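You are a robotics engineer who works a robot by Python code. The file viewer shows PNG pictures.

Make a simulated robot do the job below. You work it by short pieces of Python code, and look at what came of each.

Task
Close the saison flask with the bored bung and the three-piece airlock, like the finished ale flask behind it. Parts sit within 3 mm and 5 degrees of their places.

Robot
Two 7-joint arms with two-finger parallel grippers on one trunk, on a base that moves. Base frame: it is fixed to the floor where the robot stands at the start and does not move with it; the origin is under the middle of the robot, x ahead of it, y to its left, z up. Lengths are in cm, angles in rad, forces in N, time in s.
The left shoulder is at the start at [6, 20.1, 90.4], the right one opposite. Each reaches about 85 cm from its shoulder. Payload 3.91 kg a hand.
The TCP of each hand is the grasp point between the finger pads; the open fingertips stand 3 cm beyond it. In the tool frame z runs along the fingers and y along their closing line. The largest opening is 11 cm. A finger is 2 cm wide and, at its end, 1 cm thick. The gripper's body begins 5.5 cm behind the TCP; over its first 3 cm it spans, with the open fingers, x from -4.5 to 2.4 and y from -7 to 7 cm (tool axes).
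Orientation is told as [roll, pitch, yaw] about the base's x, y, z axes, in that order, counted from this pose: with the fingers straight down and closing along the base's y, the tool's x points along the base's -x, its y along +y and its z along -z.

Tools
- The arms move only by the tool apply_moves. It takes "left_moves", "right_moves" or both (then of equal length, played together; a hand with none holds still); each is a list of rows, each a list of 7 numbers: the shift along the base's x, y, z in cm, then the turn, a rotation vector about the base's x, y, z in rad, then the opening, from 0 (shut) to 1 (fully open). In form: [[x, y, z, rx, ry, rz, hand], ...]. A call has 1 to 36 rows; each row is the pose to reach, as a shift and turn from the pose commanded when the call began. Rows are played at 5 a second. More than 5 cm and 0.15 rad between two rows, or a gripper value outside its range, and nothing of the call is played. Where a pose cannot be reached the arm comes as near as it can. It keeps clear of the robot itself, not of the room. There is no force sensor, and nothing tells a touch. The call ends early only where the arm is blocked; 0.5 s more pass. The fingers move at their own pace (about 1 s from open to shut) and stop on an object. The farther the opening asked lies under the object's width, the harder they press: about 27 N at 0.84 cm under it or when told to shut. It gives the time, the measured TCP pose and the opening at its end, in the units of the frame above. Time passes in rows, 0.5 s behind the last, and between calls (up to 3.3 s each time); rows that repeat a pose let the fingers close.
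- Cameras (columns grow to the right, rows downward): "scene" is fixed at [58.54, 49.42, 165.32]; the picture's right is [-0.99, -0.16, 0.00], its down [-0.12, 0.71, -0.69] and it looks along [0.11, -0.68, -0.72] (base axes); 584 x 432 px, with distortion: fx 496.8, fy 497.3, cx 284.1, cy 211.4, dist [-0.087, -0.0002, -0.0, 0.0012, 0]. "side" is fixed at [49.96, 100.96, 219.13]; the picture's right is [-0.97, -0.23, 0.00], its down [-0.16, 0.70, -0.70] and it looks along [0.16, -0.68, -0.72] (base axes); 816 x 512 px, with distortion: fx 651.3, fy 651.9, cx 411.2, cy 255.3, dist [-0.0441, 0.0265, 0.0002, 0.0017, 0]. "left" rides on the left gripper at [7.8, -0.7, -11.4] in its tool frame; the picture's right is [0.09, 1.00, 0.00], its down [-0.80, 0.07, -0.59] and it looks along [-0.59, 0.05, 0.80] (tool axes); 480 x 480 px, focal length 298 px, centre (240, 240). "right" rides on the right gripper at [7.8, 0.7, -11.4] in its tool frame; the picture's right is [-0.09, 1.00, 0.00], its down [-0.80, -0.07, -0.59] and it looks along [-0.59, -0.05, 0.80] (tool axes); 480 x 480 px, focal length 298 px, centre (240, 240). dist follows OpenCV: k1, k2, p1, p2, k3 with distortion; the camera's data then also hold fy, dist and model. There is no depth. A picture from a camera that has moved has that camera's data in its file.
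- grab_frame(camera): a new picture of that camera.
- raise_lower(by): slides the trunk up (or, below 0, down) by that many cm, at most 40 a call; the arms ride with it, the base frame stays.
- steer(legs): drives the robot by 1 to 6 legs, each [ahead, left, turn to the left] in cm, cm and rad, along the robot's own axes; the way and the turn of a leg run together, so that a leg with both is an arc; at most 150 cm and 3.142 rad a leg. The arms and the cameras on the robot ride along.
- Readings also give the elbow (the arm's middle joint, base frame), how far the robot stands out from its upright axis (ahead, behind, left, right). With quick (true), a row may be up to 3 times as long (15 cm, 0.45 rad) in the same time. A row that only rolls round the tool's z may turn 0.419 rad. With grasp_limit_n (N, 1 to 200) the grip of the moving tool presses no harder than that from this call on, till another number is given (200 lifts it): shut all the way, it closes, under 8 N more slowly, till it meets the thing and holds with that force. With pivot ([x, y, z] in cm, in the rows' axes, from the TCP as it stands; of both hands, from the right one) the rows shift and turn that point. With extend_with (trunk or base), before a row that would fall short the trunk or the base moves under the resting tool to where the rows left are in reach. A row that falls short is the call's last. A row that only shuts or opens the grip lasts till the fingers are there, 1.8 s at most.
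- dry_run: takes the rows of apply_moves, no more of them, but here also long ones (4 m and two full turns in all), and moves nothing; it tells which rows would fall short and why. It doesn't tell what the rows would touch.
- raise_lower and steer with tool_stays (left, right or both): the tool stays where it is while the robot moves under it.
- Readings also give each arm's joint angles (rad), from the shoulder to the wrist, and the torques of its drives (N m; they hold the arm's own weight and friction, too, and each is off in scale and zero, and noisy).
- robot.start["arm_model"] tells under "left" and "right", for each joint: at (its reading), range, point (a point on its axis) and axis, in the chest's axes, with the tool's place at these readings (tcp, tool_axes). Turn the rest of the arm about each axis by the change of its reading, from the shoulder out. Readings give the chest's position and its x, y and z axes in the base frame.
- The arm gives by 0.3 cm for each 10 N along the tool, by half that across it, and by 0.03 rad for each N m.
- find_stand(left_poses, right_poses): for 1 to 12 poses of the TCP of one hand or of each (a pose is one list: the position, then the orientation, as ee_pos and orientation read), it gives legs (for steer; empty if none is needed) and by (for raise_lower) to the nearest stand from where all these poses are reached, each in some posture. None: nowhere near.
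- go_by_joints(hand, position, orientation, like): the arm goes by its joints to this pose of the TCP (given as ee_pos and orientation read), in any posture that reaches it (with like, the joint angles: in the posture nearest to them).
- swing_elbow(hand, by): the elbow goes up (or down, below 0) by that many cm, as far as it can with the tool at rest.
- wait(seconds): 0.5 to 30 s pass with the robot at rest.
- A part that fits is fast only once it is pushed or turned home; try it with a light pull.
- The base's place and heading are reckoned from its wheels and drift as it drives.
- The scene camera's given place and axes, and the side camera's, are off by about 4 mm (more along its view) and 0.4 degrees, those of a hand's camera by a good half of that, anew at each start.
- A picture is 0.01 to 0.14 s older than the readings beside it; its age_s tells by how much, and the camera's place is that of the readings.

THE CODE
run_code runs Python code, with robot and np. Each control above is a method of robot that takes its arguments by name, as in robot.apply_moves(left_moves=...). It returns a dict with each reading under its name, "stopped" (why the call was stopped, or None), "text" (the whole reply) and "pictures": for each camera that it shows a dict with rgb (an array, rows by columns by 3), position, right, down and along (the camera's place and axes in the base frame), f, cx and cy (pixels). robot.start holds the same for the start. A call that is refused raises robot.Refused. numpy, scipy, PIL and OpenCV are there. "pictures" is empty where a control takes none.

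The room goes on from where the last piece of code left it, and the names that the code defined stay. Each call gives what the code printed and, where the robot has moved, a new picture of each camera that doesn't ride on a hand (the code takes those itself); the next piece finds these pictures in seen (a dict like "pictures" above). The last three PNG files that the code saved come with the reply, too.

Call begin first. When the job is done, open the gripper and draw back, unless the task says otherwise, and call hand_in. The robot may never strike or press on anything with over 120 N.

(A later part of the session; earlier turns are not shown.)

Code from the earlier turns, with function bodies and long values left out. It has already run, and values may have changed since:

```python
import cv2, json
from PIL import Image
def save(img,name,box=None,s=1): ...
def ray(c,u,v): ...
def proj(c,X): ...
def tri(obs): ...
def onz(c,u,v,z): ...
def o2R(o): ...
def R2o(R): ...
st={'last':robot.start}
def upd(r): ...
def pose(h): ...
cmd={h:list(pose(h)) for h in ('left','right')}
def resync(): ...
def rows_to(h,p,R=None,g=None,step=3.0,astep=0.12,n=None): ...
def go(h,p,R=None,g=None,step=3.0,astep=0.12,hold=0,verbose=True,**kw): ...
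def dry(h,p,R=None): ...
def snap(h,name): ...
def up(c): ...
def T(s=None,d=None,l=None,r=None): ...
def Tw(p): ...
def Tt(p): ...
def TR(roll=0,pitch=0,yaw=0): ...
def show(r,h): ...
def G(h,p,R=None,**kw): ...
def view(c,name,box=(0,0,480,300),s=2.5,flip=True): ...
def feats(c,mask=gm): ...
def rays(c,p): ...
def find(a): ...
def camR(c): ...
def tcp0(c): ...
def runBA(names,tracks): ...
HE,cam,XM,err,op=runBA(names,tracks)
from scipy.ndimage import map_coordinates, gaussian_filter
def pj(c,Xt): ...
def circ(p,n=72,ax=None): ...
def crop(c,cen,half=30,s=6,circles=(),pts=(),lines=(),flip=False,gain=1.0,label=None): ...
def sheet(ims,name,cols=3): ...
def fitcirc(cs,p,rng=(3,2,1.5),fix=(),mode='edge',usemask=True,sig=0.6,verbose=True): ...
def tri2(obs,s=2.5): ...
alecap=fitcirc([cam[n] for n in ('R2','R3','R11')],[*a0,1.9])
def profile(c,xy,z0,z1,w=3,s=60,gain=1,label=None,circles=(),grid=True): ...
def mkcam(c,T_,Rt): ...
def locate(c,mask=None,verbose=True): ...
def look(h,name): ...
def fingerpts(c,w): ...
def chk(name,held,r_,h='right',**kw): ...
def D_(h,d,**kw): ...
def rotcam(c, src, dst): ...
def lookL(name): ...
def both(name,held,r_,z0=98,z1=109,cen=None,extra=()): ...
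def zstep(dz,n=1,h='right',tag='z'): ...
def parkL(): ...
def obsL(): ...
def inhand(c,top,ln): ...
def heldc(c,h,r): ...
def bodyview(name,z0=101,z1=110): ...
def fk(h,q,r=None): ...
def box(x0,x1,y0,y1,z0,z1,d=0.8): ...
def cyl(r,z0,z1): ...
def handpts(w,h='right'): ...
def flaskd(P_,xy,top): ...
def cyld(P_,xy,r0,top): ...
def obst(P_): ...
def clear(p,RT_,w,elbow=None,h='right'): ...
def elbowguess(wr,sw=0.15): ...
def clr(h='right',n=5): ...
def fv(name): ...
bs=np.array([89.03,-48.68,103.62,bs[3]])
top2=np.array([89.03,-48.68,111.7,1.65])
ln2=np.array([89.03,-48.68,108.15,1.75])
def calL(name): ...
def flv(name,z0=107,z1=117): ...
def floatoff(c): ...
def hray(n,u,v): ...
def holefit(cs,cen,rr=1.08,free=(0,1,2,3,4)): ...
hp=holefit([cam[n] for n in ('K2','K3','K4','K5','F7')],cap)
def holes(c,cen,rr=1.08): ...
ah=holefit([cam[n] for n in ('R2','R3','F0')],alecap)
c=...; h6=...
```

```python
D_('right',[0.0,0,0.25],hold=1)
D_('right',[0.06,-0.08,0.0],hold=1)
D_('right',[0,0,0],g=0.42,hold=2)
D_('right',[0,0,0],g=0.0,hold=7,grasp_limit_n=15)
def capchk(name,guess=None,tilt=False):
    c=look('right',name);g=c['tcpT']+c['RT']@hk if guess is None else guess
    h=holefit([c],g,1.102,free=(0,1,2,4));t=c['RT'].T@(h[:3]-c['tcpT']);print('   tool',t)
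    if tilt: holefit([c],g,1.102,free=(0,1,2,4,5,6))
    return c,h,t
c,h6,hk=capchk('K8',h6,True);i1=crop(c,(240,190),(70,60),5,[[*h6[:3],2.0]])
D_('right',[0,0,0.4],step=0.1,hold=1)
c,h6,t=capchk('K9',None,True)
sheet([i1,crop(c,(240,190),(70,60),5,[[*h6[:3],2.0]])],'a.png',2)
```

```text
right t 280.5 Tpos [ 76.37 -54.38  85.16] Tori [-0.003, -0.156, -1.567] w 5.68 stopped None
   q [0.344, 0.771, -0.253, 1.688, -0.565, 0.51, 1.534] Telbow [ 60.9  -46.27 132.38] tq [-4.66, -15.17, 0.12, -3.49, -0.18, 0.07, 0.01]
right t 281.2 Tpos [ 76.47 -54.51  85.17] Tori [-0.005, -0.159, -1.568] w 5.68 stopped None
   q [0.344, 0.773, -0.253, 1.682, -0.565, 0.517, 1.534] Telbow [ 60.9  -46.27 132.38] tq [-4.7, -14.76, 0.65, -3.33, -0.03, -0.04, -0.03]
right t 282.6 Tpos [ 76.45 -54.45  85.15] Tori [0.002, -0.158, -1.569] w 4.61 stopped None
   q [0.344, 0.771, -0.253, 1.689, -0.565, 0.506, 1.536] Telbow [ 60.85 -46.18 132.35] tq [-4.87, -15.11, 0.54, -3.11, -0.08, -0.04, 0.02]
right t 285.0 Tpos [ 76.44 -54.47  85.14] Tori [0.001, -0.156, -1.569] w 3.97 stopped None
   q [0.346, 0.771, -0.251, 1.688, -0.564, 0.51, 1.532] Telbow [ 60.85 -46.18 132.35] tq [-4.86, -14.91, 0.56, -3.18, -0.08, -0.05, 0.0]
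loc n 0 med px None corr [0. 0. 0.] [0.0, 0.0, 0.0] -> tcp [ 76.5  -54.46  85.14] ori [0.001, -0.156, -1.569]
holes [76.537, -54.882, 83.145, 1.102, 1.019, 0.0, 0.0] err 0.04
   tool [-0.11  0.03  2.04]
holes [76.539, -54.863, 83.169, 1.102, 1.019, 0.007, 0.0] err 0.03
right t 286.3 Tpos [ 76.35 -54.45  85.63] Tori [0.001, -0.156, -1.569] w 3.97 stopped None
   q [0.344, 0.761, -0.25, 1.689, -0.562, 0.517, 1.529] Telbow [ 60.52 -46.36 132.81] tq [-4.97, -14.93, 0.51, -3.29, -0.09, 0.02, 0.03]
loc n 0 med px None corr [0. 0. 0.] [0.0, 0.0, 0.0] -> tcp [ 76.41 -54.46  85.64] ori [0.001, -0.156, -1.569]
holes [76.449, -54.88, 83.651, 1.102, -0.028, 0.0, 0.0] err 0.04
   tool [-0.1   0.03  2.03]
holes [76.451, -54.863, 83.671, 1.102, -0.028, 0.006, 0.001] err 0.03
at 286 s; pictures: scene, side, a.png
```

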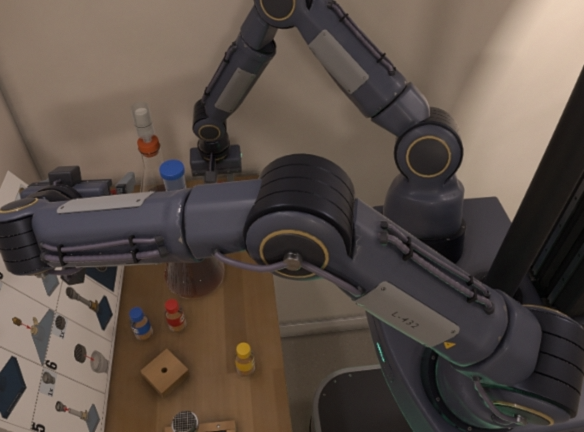

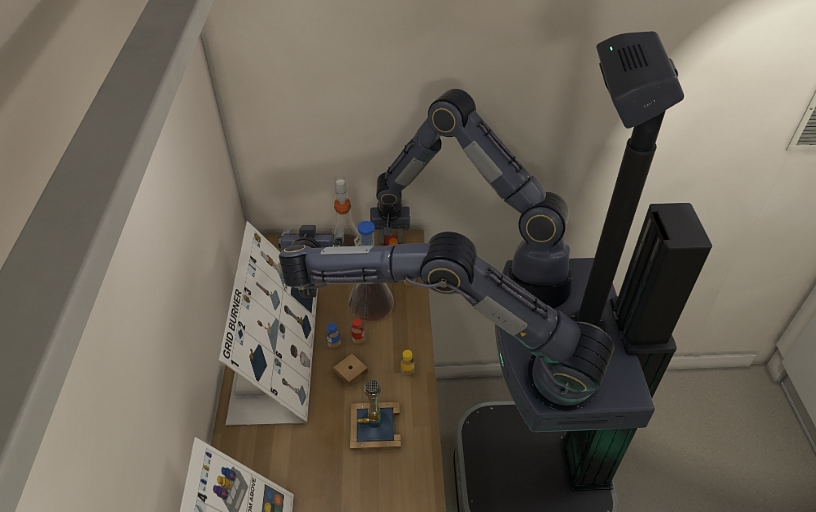

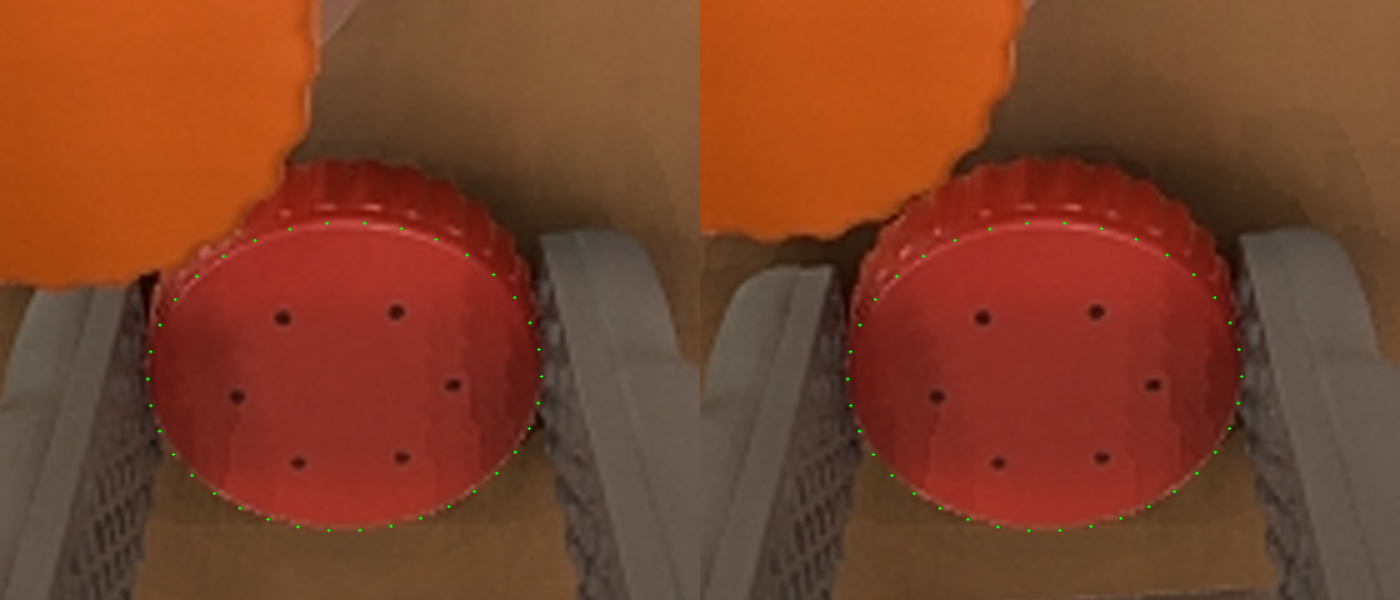

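```python
def ok(t): return np.linalg.norm(t-hk)<0.15 and st['last']['right_gripper_width']>3.8
D_('right',[0,0,0.8],step=0.15);upd(robot.wait(seconds=3))
c,h6,t=capchk('K10');assert ok(t)
D_('right',[0,0.2,4],step=0.3);c,h6,t=capchk('K11');assert ok(t)
G('right',[76,-53,99],step=0.5);c,h6,t=capchk('K12');assert ok(t)
G('right',[75,-47,116],step=0.8);clr();c,h6,t=capchk('K13');assert ok(t)
RC=TR(0,-0.16,0)
G('right',[75,-47,118],RC,astep=0.06);clr();c,h6,t=capchk('K14',None,True);assert ok(t)
G('right',[88.6,-48.7,120],step=0.8,hold=1);c,h6,t=capchk('K15',None,True)
Image.fromarray(crop(c,(240,150),(120,100),4,[[*h6[:3],2.0],top2,ln2,bs])).save('a.png')
```

```text
right t 287.8 Tpos [ 76.54 -54.44  86.45] Tori [0.001, -0.156, -1.569] w 3.97 stopped None
   q [0.34, 0.74, -0.248, 1.695, -0.557, 0.534, 1.522] Telbow [ 60.14 -45.93 133.21] tq [-5.22, -15.59, 0.61, -3.15, -0.08, 0.07, 0.02]
loc n 0 med px None corr [0. 0. 0.] [0.0, 0.0, 0.0] -> tcp [ 76.59 -54.45  86.43] ori [0.001, -0.156, -1.569]
holes [76.622, -54.875, 84.429, 1.102, 1.019, 0.0, 0.0] err 0.04
   tool [-0.11  0.03  2.04]
right t 293.9 Tpos [ 76.42 -54.21  90.45] Tori [0.001, -0.156, -1.569] w 3.97 stopped None
   q [0.312, 0.642, -0.237, 1.71, -0.536, 0.62, 1.494] Telbow [ 58.15 -45.62 135.65] tq [-4.25, -14.21, 1.05, -4.0, -0.04, 0.07, -0.03]
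loc n 0 med px None corr [0. 0. 0.] [0.0, 0.0, 0.0] -> tcp [ 76.49 -54.23  90.39] ori [0.001, -0.156, -1.569]
holes [76.523, -54.648, 88.398, 1.102, -0.028, 0.0, 0.0] err 0.04
   tool [-0.1   0.03  2.04]
right t 297.8 Tpos [ 76.2  -53.09  99.04] Tori [0.001, -0.156, -1.569] w 3.97 stopped None
   q [0.246, 0.449, -0.202, 1.719, -0.513, 0.831, 1.471] Telbow [ 52.6  -44.27 139.76] tq [-3.97, -12.21, 1.36, -4.89, -0.05, 0.04, -0.02]
loc n 0 med px None corr [0. 0. 0.] [0.0, 0.0, 0.0] -> tcp [ 76.23 -53.04  98.99] ori [0.001, -0.156, -1.569]
holes [76.272, -53.464, 96.993, 1.102, -8.406, 0.0, 0.0] err 0.04
   tool [-0.11  0.03  2.04]
right t 302.9 Tpos [ 75.16 -47.16 115.91] Tori [0.001, -0.156, -1.569] w 3.97 stopped None
   q [0.009, 0.175, -0.126, 1.6, -0.496, 1.326, 1.548] Telbow [ 44.49 -41.62 143.67] tq [-2.97, -8.1, 1.78, -6.23, -0.17, 0.01, -0.05]
clear [(8.8, 'fing', 'saison'), (8.9, 'box', 'wall'), (10.6, 'wrist', 'wall'), (10.9, 'j6', 'wall'), (11.0, 'rail', 'wall')]
loc n 6 med px 0.63 corr [-0.08 -0.04 -0.02] [-0.0016, 0.0021, -0.0007] -> tcp [ 75.12 -47.24 115.95] ori [-0.0015, -0.157, -1.5693]
holes [75.148, -47.667, 113.95, 1.102, -0.027, 0.0, 0.0] err 0.04
   tool [-0.11  0.03  2.04]
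right t 308.8 Tpos [ 75.1  -47.21 117.95] Tori [0.001, -0.158, 0.003] w 3.97 stopped None
   q [0.145, 0.077, -0.056, 1.611, -0.319, 1.236, -0.162] Telbow [ 41.15 -42.56 144.16] tq [-2.62, -8.5, 2.2, -5.86, 0.08, -0.15, 0.01]
clear [(6.3, 'rail', 'wall'), (7.7, 'j6', 'wall'), (8.3, 'fore', 'wall'), (8.8, 'fing', 'wall'), (9.0, 'wrist', 'wall')]
loc n 81 med px 0.28 corr [ 0.04 -0.   -0.01] [-0.0024, -0.0003, 0.0043] -> tcp [ 75.27 -47.12 117.99] ori [-0.0014, -0.1577, 0.0077]
holes [75.694, -47.089, 115.992, 1.102, 0.502, 0.0, 0.0] err 0.04
   tool [-0.1   0.03  2.04]
holes [75.682, -47.089, 116.006, 1.102, 0.501, -0.003, 0.004] err 0.02
right t 312.7 Tpos [ 88.82 -48.83 120.  ] Tori [0.001, -0.156, 0.003] w 3.97 stopped None
   q [0.162, 0.494, 0.007, 0.99, -0.319, 1.443, -0.185] Telbow [ 54.63 -43.02 139.28] tq [-5.48, -14.94, 1.63, -5.9, -0.06, -0.21, 0.05]
loc n 103 med px 0.41 corr [ 0.02  0.01 -0.06] [-0.0018, -0.0001, 0.0049] -> tcp [ 88.92 -48.81 119.93] ori [-0.0008, -0.1556, 0.0082]
holes [89.344, -48.77, 117.928, 1.102, 0.502, 0.0, 0.0] err 0.05
   tool [-0.11  0.03  2.04]
holes [89.323, -48.768, 117.953, 1.102, 0.501, -0.002, 0.007] err 0.03
at 313 s; pictures: scene, side, a.png
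```

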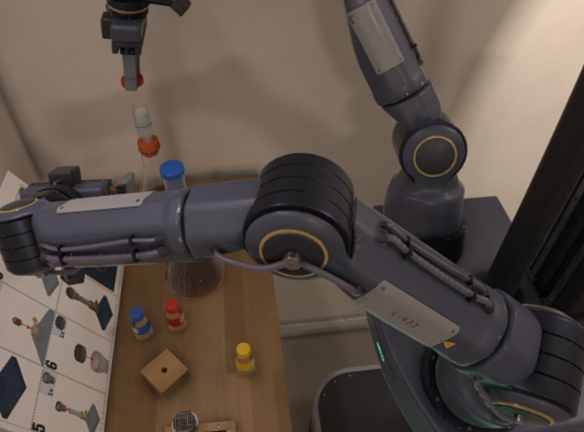

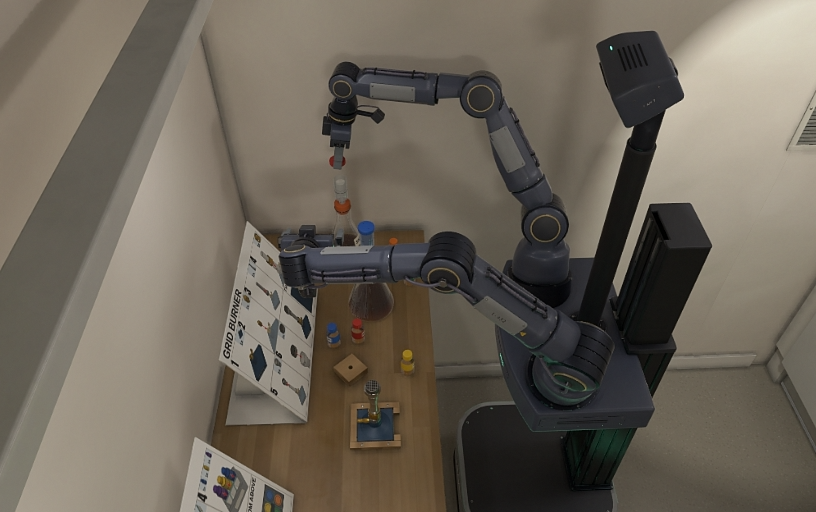

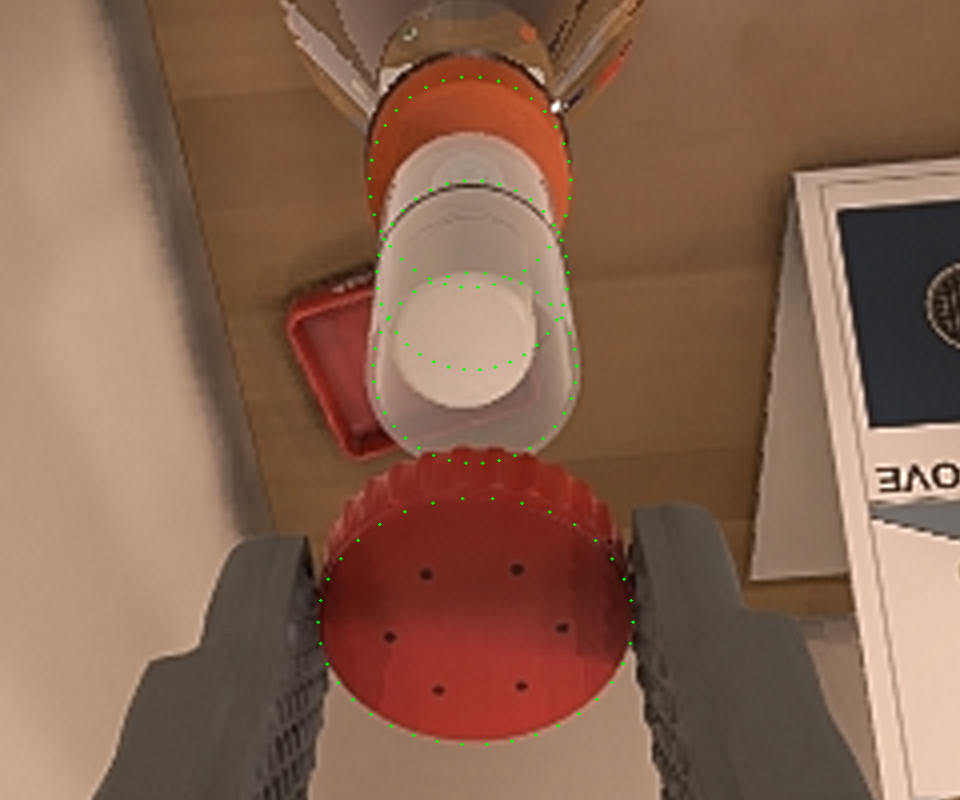

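```python
LREF=calL('LK0')
def capv(name):
    c,h,t=capchk(name,None,False);l=lookL('L'+name)
    ln=fitcirc([c],ln2,mode='dark',fix=(2,3),usemask=False,rng=(4,2.5,1.5),verbose=False)
    bb=fitcirc([c],bs,fix=(2,3),usemask=False,rng=(3,2,1.5),verbose=False)
    print('line',ln[:2],'bung',bb[:2],'cap-line',h[:2]-ln[:2],'cap z %.2f'%h[2],'cmd',Tt(cmd['right'][0]))
    Image.fromarray(np.hstack([profile(l,bs,107,115,3,100,1.7,'L',[top2,ln2]),crop(c,(240,175),(45,50),8,[[*h[:3],2.0],ln,[*ln[:2],111.7,1.75]],gain=1.3)])).save('a.png');return c,h,ln
D_('right',[-0.24,0.06,-4.7],step=0.5,hold=2)
c,h,ln=capv('K16')
```

```text
loc n 0 med px None corr [0. 0. 0.] [0.0, 0.0, 0.0] -> tcp [ 93.96 -23.99 114.91] ori [0.002, -1.097, -1.622]
fit [89.406, -48.68, 103.252, 2.112] mad 0.22
right t 315.1 Tpos [ 88.62 -48.7  115.34] Tori [0.001, -0.158, 0.001] w 3.97 stopped None
   q [0.192, 0.492, -0.002, 1.133, -0.318, 1.297, -0.175] Telbow [ 54.33 -43.64 139.37] tq [-5.12, -14.73, 1.86, -6.29, 0.02, -0.12, 0.01]
loc n 85 med px 0.36 corr [-0.01 -0.03 -0.04] [-0.0032, -0.0005, 0.006] -> tcp [ 88.58 -48.72 115.32] ori [-0.0023, -0.1576, 0.0075]
holes [89.0, -48.683, 113.322, 1.102, 2.596, 0.0, 0.0] err 0.04
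   tool [-0.1   0.03  2.04]
line [ 89.09 -48.68] bung [ 89.08 -48.68] cap-line [-0.09 -0.  ] cap z 113.32 cmd [ 88.36 -48.64 115.3 ]
at 315 s; pictures: scene, side, a.png
```

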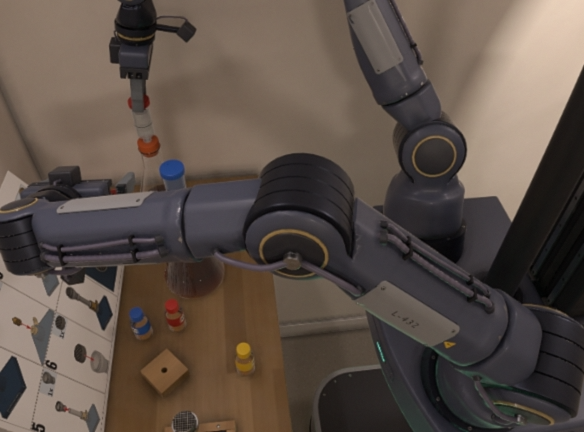

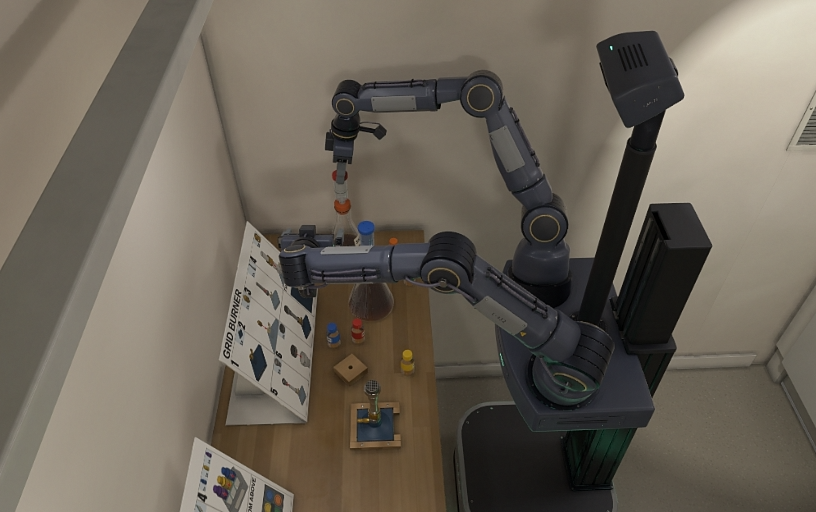

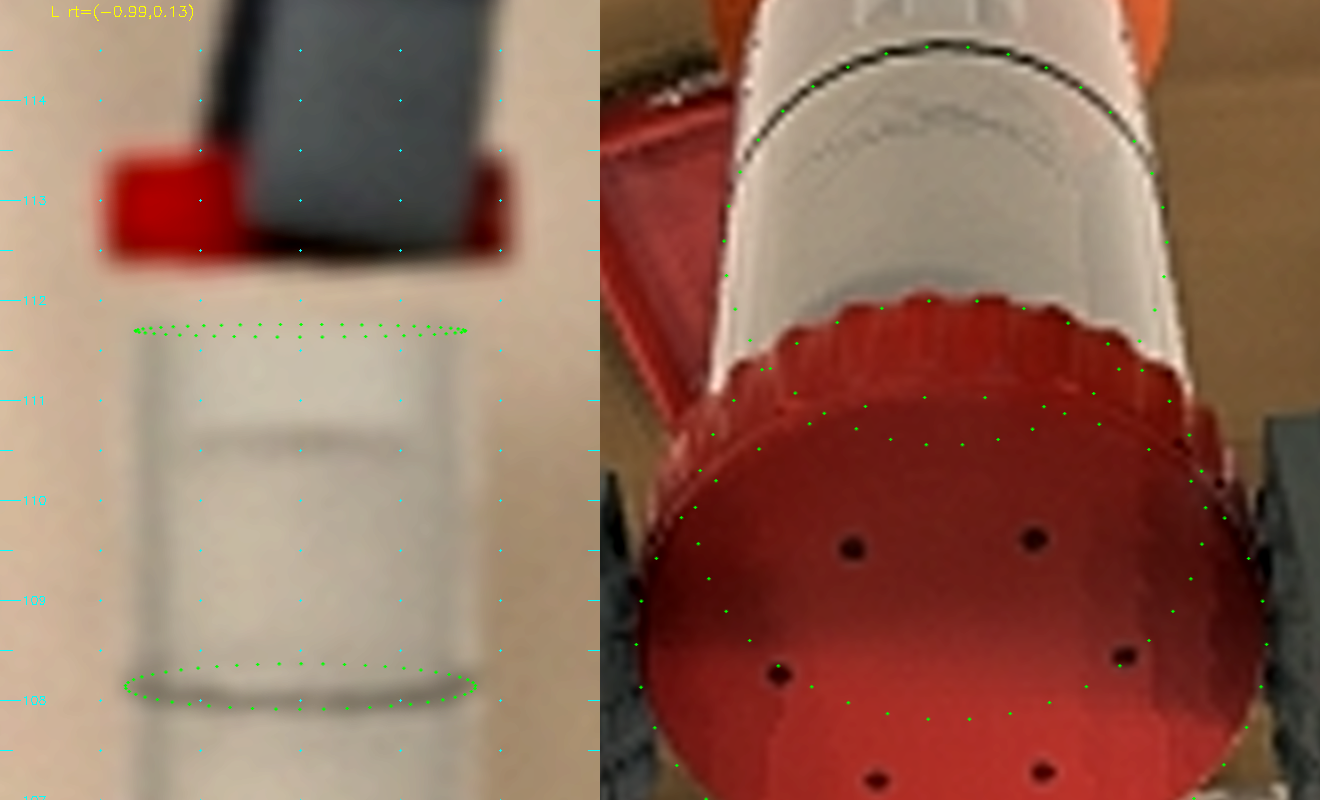

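```python
D_('right',[0.08,-0.01,-0.25],hold=2)
c,h,ln=capv('K17')
d=ln[:2]-h[:2];print(d)
if np.linalg.norm(d)>0.06: D_('right',[d[0]*0.8,d[1]*0.8,0],hold=2)
zstep(-0.25,3)
c,h,ln=capv('K18')
```

```text
right t 315.9 Tpos [ 88.7  -48.82 114.99] Tori [0.001, -0.158, 0.003] w 3.97 stopped None
   q [0.194, 0.496, -0.003, 1.136, -0.318, 1.288, -0.175] Telbow [ 54.48 -43.46 139.11] tq [-5.1, -14.08, 1.58, -6.33, 0.03, -0.11, -0.01]
loc n 88 med px 0.44 corr [-0.02  0.03 -0.04] [-0.002, 0.0004, 0.006] -> tcp [ 88.72 -48.77 114.97] ori [-0.0008, -0.1571, 0.0093]
holes [89.144, -48.732, 112.966, 1.102, 0.503, 0.0, 0.0] err 0.04
   tool [-0.1   0.03  2.04]
line [ 89.13 -48.71] bung [ 89.11 -48.7 ] cap-line [ 0.01 -0.02] cap z 112.97 cmd [ 88.44 -48.65 115.05]
[-0.01  0.02]
cmd z 114.80 meas [ 88.49 -48.71 114.77] ori [0.001, -0.158, 0.003] w 3.97 tq [-5.07, -14.17, 1.71, -6.45, 0.02, -0.14, 0.02] None
cmd z 114.55 meas [ 88.6  -48.69 114.53] ori [0.001, -0.158, 0.003] w 3.97 tq [-5.34, -14.16, 1.76, -6.33, 0.01, -0.08, 0.02] None
cmd z 114.30 meas [ 88.53 -48.74 114.32] ori [0.001, -0.158, 0.003] w 3.97 tq [-4.96, -14.31, 1.81, -6.26, 0.01, -0.16, 0.02] None
loc n 78 med px 0.44 corr [ 0.1  -0.04 -0.06] [-0.0024, -0.0003, 0.0054] -> tcp [ 88.66 -48.75 114.22] ori [-0.0014, -0.1577, 0.0088]
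holes [89.076, -48.715, 112.224, 1.102, 0.503, 0.0, 0.0] err 0.04
   tool [-0.1   0.03  2.03]
line [ 89.11 -48.72] bung [ 89.1  -48.71] cap-line [-0.03  0.01] cap z 112.22 cmd [ 88.44 -48.65 114.3 ]
at 319 s; pictures: scene, side, a.png
```

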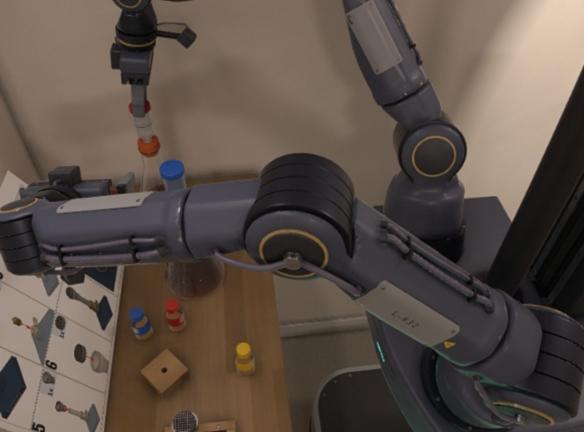

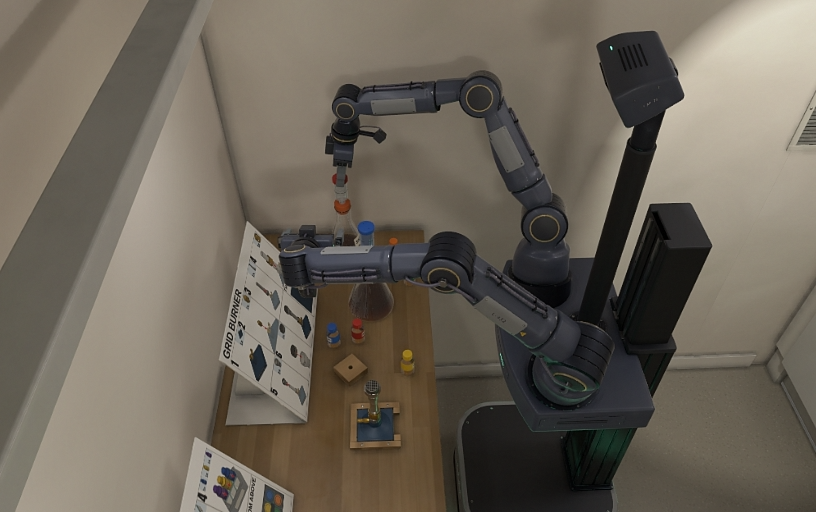

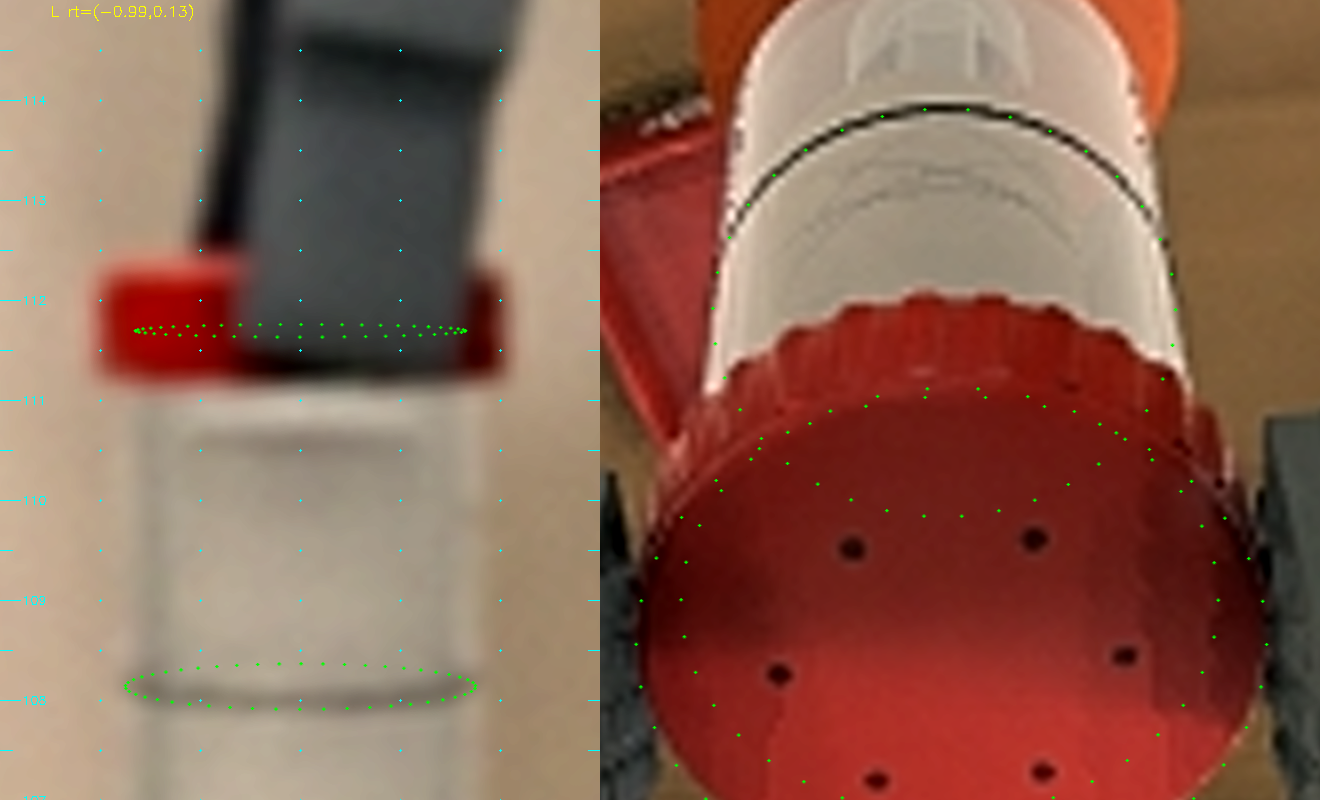

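```python
D_('right',[0,0,0],g=0.0,hold=3,grasp_limit_n=200)
zstep(-0.2,3)
D_('right',[0.04,0,0],verbose=False)
zstep(-0.2,2)
c,h,ln=capv('K19')
```

```text
right t 319.5 Tpos [ 88.54 -48.75 114.36] Tori [0.002, -0.156, 0.003] w 3.95 stopped None
   q [0.197, 0.501, -0.003, 1.15, -0.316, 1.271, -0.173] Telbow [ 54.53 -43.44 139.31] tq [-5.09, -14.57, 1.6, -6.1, 0.01, -0.14, 0.03]
cmd z 114.10 meas [ 88.61 -48.69 113.96] ori [0.002, -0.156, 0.003] w 3.95 tq [-4.91, -14.19, 1.76, -6.35, 0.04, -0.08, -0.04] None
cmd z 113.90 meas [ 88.7  -48.68 113.95] ori [0.002, -0.156, 0.003] w 3.95 tq [-5.02, -14.79, 1.67, -5.87, 0.01, -0.21, 0.03] None
cmd z 113.70 meas [ 88.69 -48.68 113.9 ] ori [0.001, -0.16, 0.003] w 3.95 tq [-4.3, -12.2, 1.41, -4.72, 0.03, 0.17, 0.02] None
cmd z 113.50 meas [ 88.63 -48.61 113.84] ori [0.001, -0.16, 0.001] w 3.95 tq [-3.86, -9.84, 1.19, -3.82, 0.05, -0.07, 0.01] None
cmd z 113.30 meas [ 88.63 -48.61 113.84] ori [-0.002, -0.166, 0.005] w 3.95 tq [-3.24, -8.43, 1.04, -2.61, 0.13, -0.2, 0.01] None
loc n 82 med px 0.44 corr [ 0.05 -0.1  -0.  ] [-0.0009, 0.0005, 0.0039] -> tcp [ 88.73 -48.73 113.83] ori [-0.0028, -0.1653, 0.009]
holes [89.166, -48.702, 111.848, 1.102, 0.504, 0.0, 0.0] err 0.04
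   tool [-0.1   0.03  2.03]
line [ 89.13 -48.71] bung [ 89.1 -48.7] cap-line [0.03 0.01] cap z 111.85 cmd [ 88.48 -48.65 113.3 ]
at 325 s; pictures: scene, side, a.png
```

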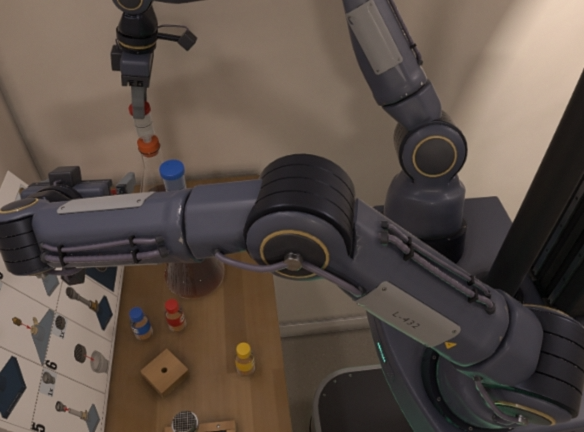

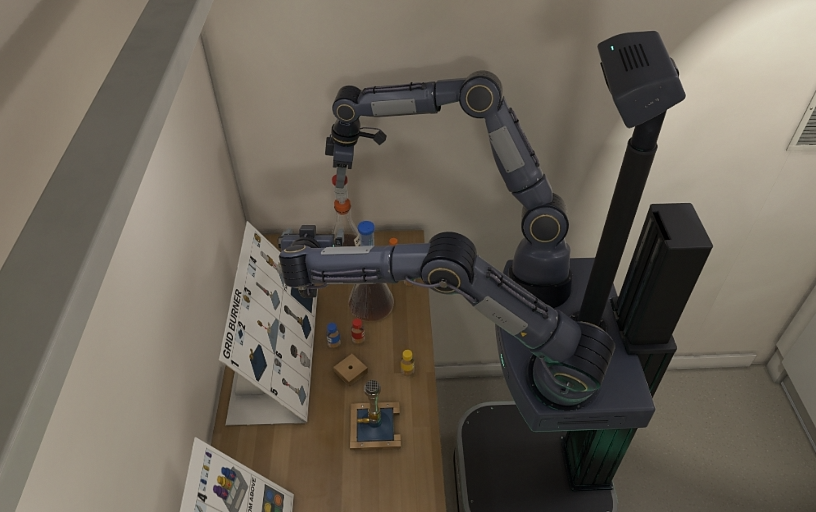

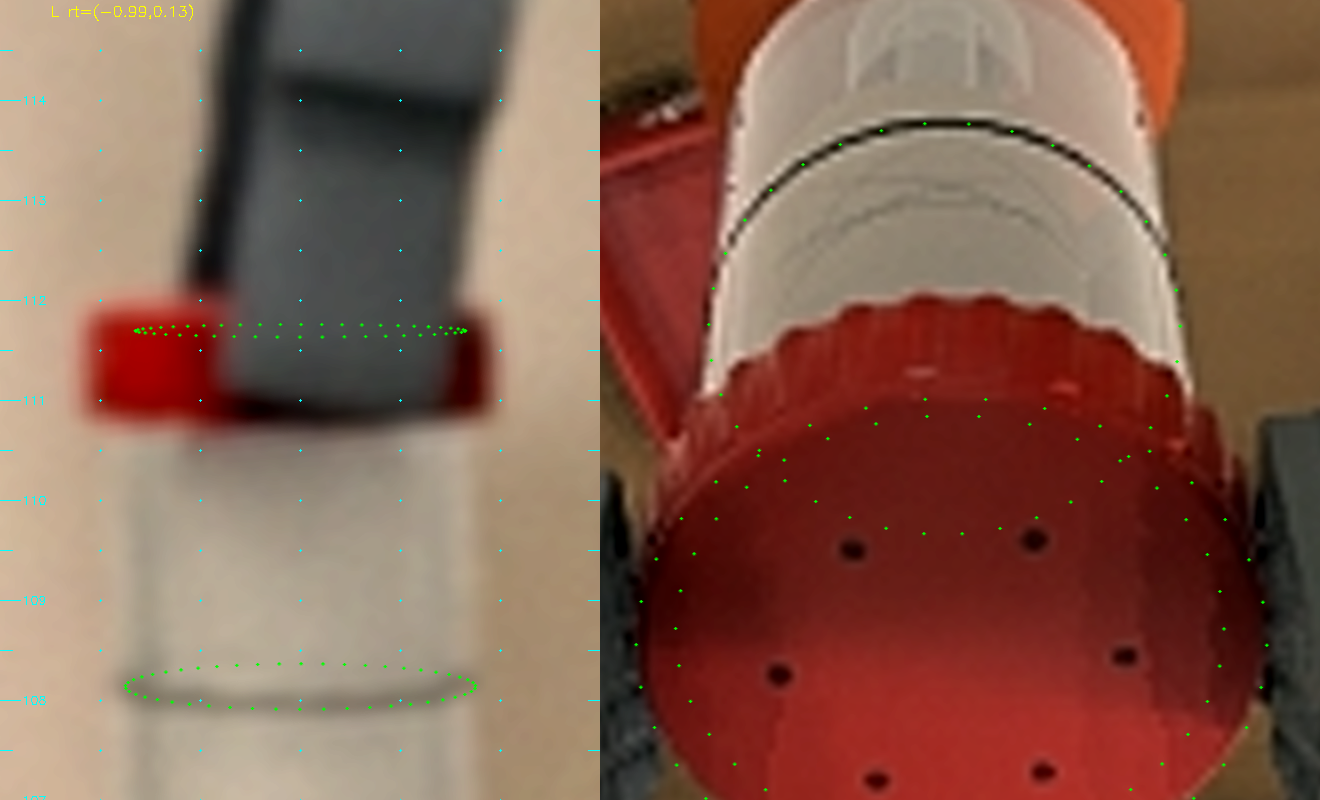

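```python
zstep(0.27,2)
D_('right',[-0.04,0,0],verbose=False)
zstep(0.1,3)
c,h,ln=capv('K20')
```

```text
cmd z 113.57 meas [ 88.66 -48.62 113.83] ori [0.001, -0.161, 0.003] w 3.95 tq [-4.27, -11.42, 1.33, -4.22, 0.07, -0.33, 0.05] None
cmd z 113.84 meas [ 88.66 -48.62 113.86] ori [0.001, -0.159, 0.003] w 3.95 tq [-4.72, -13.13, 1.69, -5.1, 0.04, -0.29, 0.01] None
cmd z 113.94 meas [ 88.61 -48.75 113.81] ori [0.0, -0.16, 0.005] w 3.95 tq [-4.74, -14.67, 1.82, -5.41, 0.06, 0.05, 0.03] None
cmd z 114.04 meas [ 88.52 -48.67 113.96] ori [0.001, -0.157, 0.002] w 3.95 tq [-5.22, -15.01, 1.86, -6.38, 0.03, -0.28, 0.02] None
cmd z 114.14 meas [ 88.63 -48.82 114.09] ori [-0.0, -0.159, 0.002] w 3.95 tq [-5.3, -14.27, 1.93, -6.42, 0.03, -0.22, 0.02] None
loc n 76 med px 0.39 corr [ 0.02  0.05 -0.04] [-0.0, -0.0012, 0.0069] -> tcp [ 88.72 -48.76 114.05] ori [-0.0003, -0.1601, 0.0089]
holes [89.151, -48.721, 112.053, 1.102, 2.596, 0.0, 0.0] err 0.04
   tool [-0.1   0.03  2.04]
line [ 89.22 -48.72] bung [ 89.18 -48.67] cap-line [-0.07 -0.  ] cap z 112.05 cmd [ 88.44 -48.65 114.14]
at 329 s; pictures: scene, side, a.png
```

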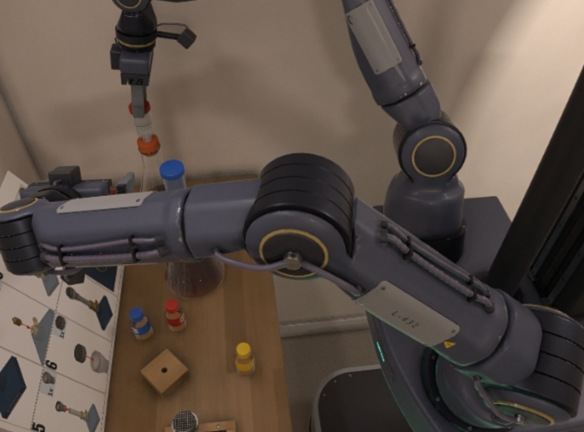

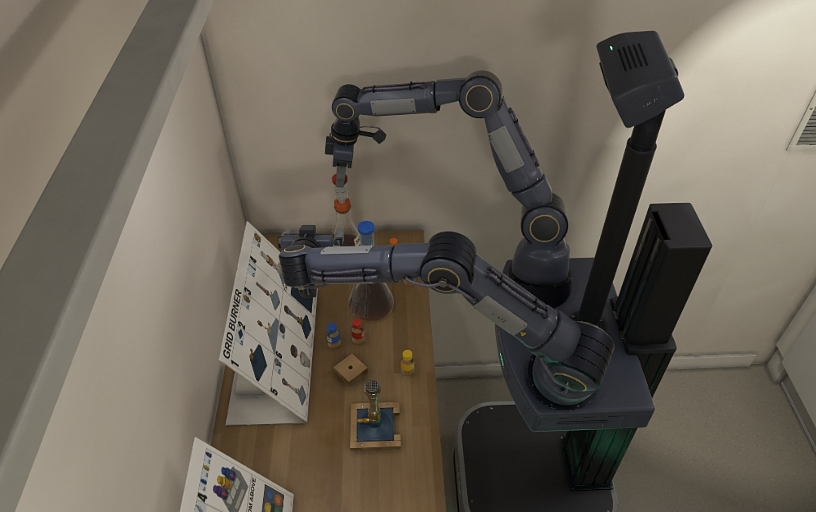

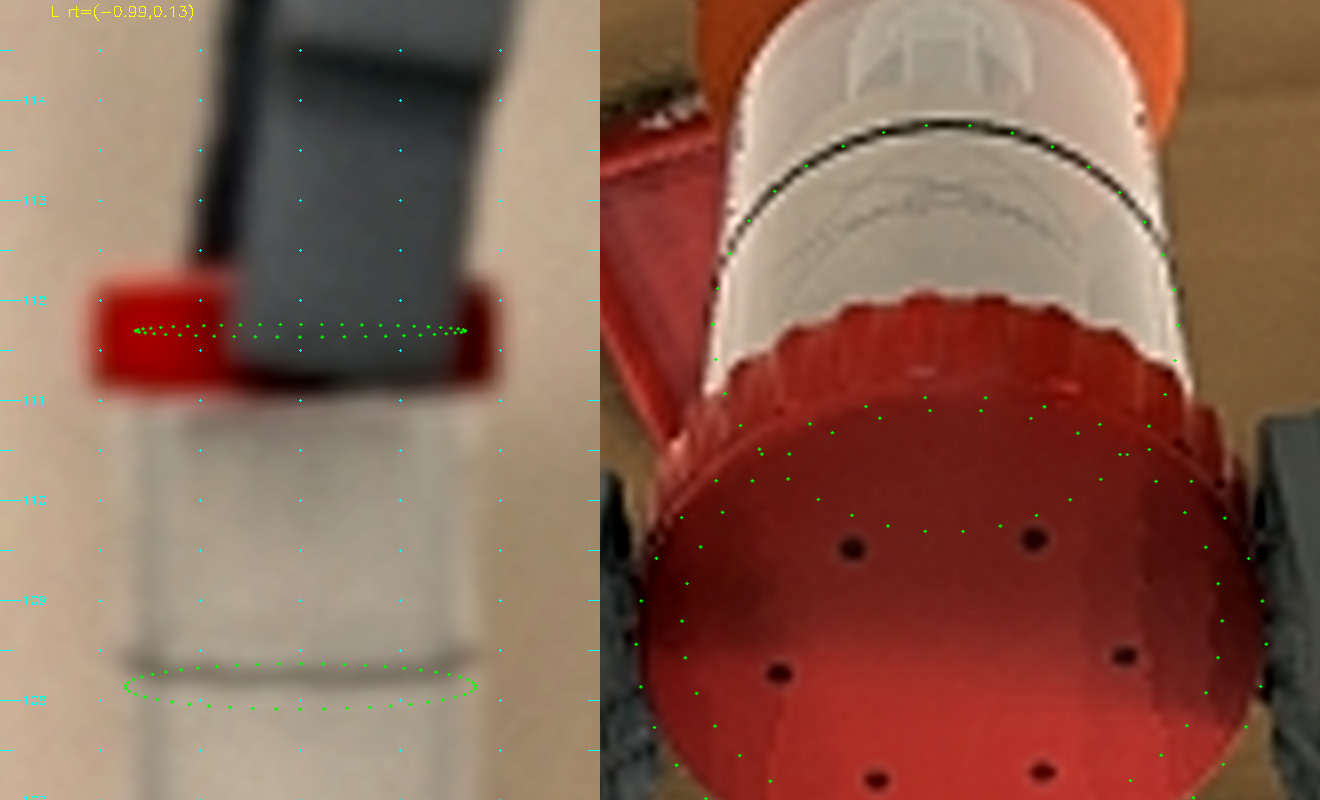

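```python
sheet([profile(cam[n],bs,99,113,3,70,1.7,n,[bs,ln2]) for n in ('LK18','LK19','LK20')],'a.png')
sheet([crop(cam[n],(238,115),(35,45),6,gain=1.8,label=n) for n in ('K18','K19','K20')],'b.png')
```

```text
at 329 s; pictures: a.png, b.png
```

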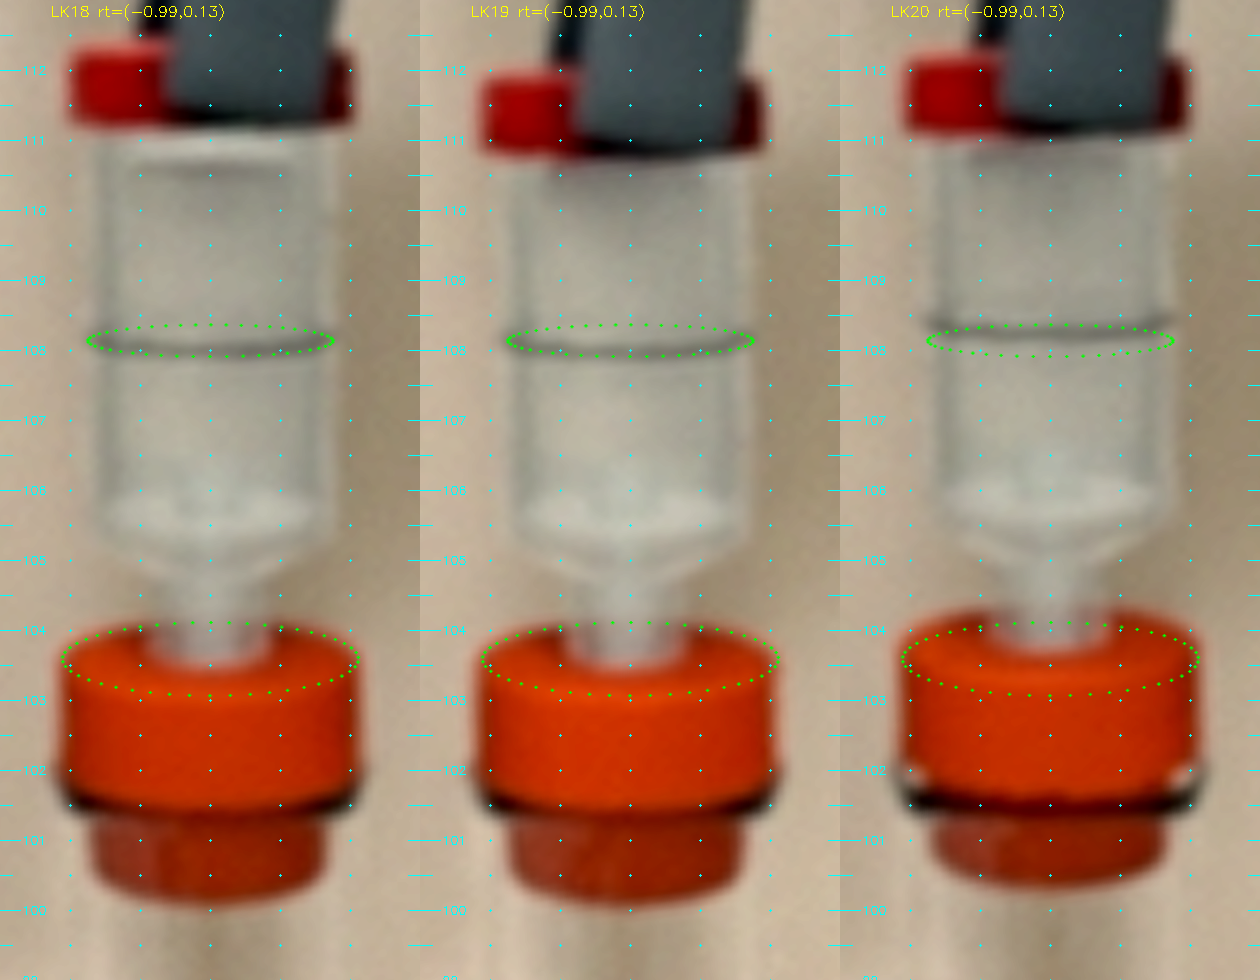

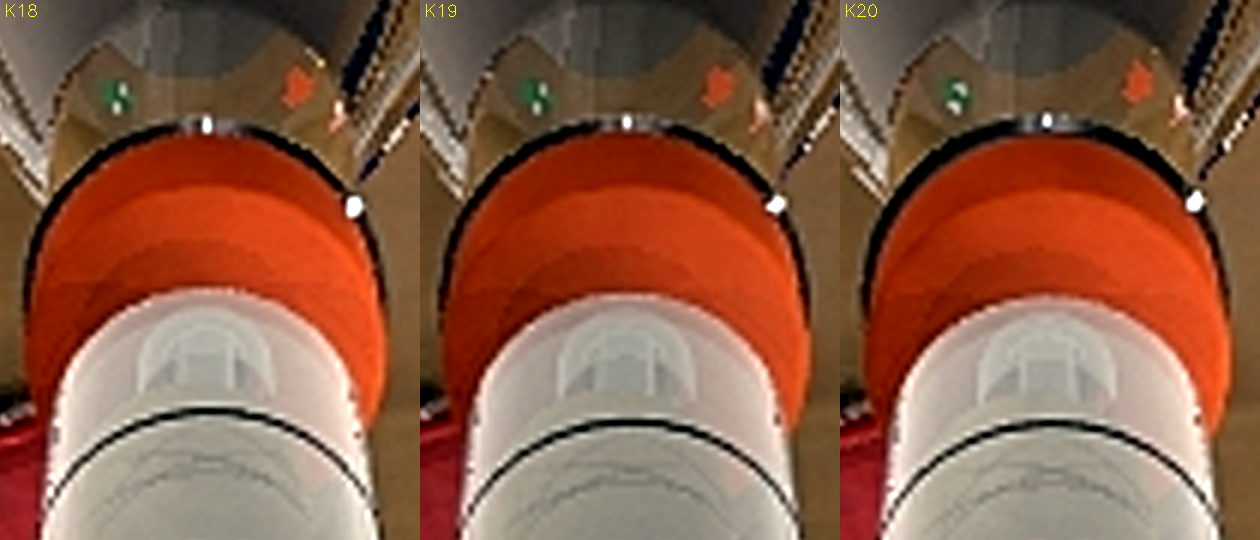

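```python
def gap(name):
    l=lookL(name);im=profile(l,bs,99,113,3,70,1,None,grid=False).astype(float)
    z=113-np.arange(im.shape[0])/70
    # flask rim (dark band at its sides), bung bottom, fill line, cap bottom
    side=np.r_[im[:,75:100],].mean((1,2))+im[:,320:345].mean((1,2));m=(z>101)&(z<101.9);w=np.maximum(side[m].min()+25-side[m],0);rim=(w*z[m]).sum()/w.sum()
    mid=gaussian_filter(im[:,170:250].mean(1),(2,0));g=np.gradient(mid[:,2]);m=(z>99.6)&(z<100.9);w=np.maximum(g[m]-0.5*g[m].max(),0);bot=(w*z[m]).sum()/w.sum()
    s=mid.mean(1);m=(z>107.5)&(z<108.9);w=np.maximum(s[m].min()+6-s[m],0);ln=(w*z[m]).sum()/w.sum()
    print('   rim %.2f bung-rim %.2f line-bung %.2f'%(rim,bot-rim,ln-bot));return rim,bot-rim
gap('G0')
zstep(-0.2,1);gap('G1')
for i in range(5):
    zstep(-0.19,1);gap('G2')
upd(robot.wait(seconds=1))
sheet([profile(cam[n],bs,99,113,3,70,1.7,n,[bs,ln2]) for n in ('G0','G1','G2')],'a.png')
```

```text
rim 101.56 bung-rim -1.23 line-bung 7.91
cmd z 113.94 meas [ 88.68 -48.73 113.93] ori [-0.0, -0.159, 0.002] w 3.95 tq [-5.24, -15.06, 1.86, -6.17, 0.0, -0.21, 0.02] None
   rim 101.54 bung-rim -1.46 line-bung 7.91
cmd z 113.75 meas [ 88.55 -48.78 113.84] ori [-0.001, -0.16, 0.004] w 3.95 tq [-4.61, -13.22, 1.54, -5.55, -0.05, -0.02, 0.01] None
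   rim 101.53 bung-rim -1.47 line-bung 7.90
cmd z 113.56 meas [ 88.57 -48.77 113.84] ori [-0.001, -0.16, 0.002] w 3.95 tq [-4.06, -10.53, 1.16, -4.26, 0.0, -0.06, 0.03] None
   rim 101.53 bung-rim -1.47 line-bung 7.89
cmd z 113.37 meas [ 88.57 -48.77 113.83] ori [-0.003, -0.162, 0.005] w 3.95 tq [-3.53, -8.77, 0.99, -3.05, 0.07, -0.05, 0.01] None
   rim 101.53 bung-rim -1.48 line-bung 7.89
cmd z 113.18 meas [ 88.56 -48.75 113.83] ori [-0.002, -0.167, 0.003] w 3.95 tq [-3.06, -7.13, 0.72, -1.84, 0.13, 0.06, 0.02] None
   rim 101.52 bung-rim -1.48 line-bung 7.89
cmd z 112.99 meas [ 88.71 -48.67 113.69] ori [0.0, -0.168, 0.005] w 3.95 tq [-2.19, -6.04, 0.02, -1.33, -0.11, 0.01, 0.02] None
   rim 101.52 bung-rim -1.48 line-bung 7.88
at 335 s; pictures: scene, side, a.png
```

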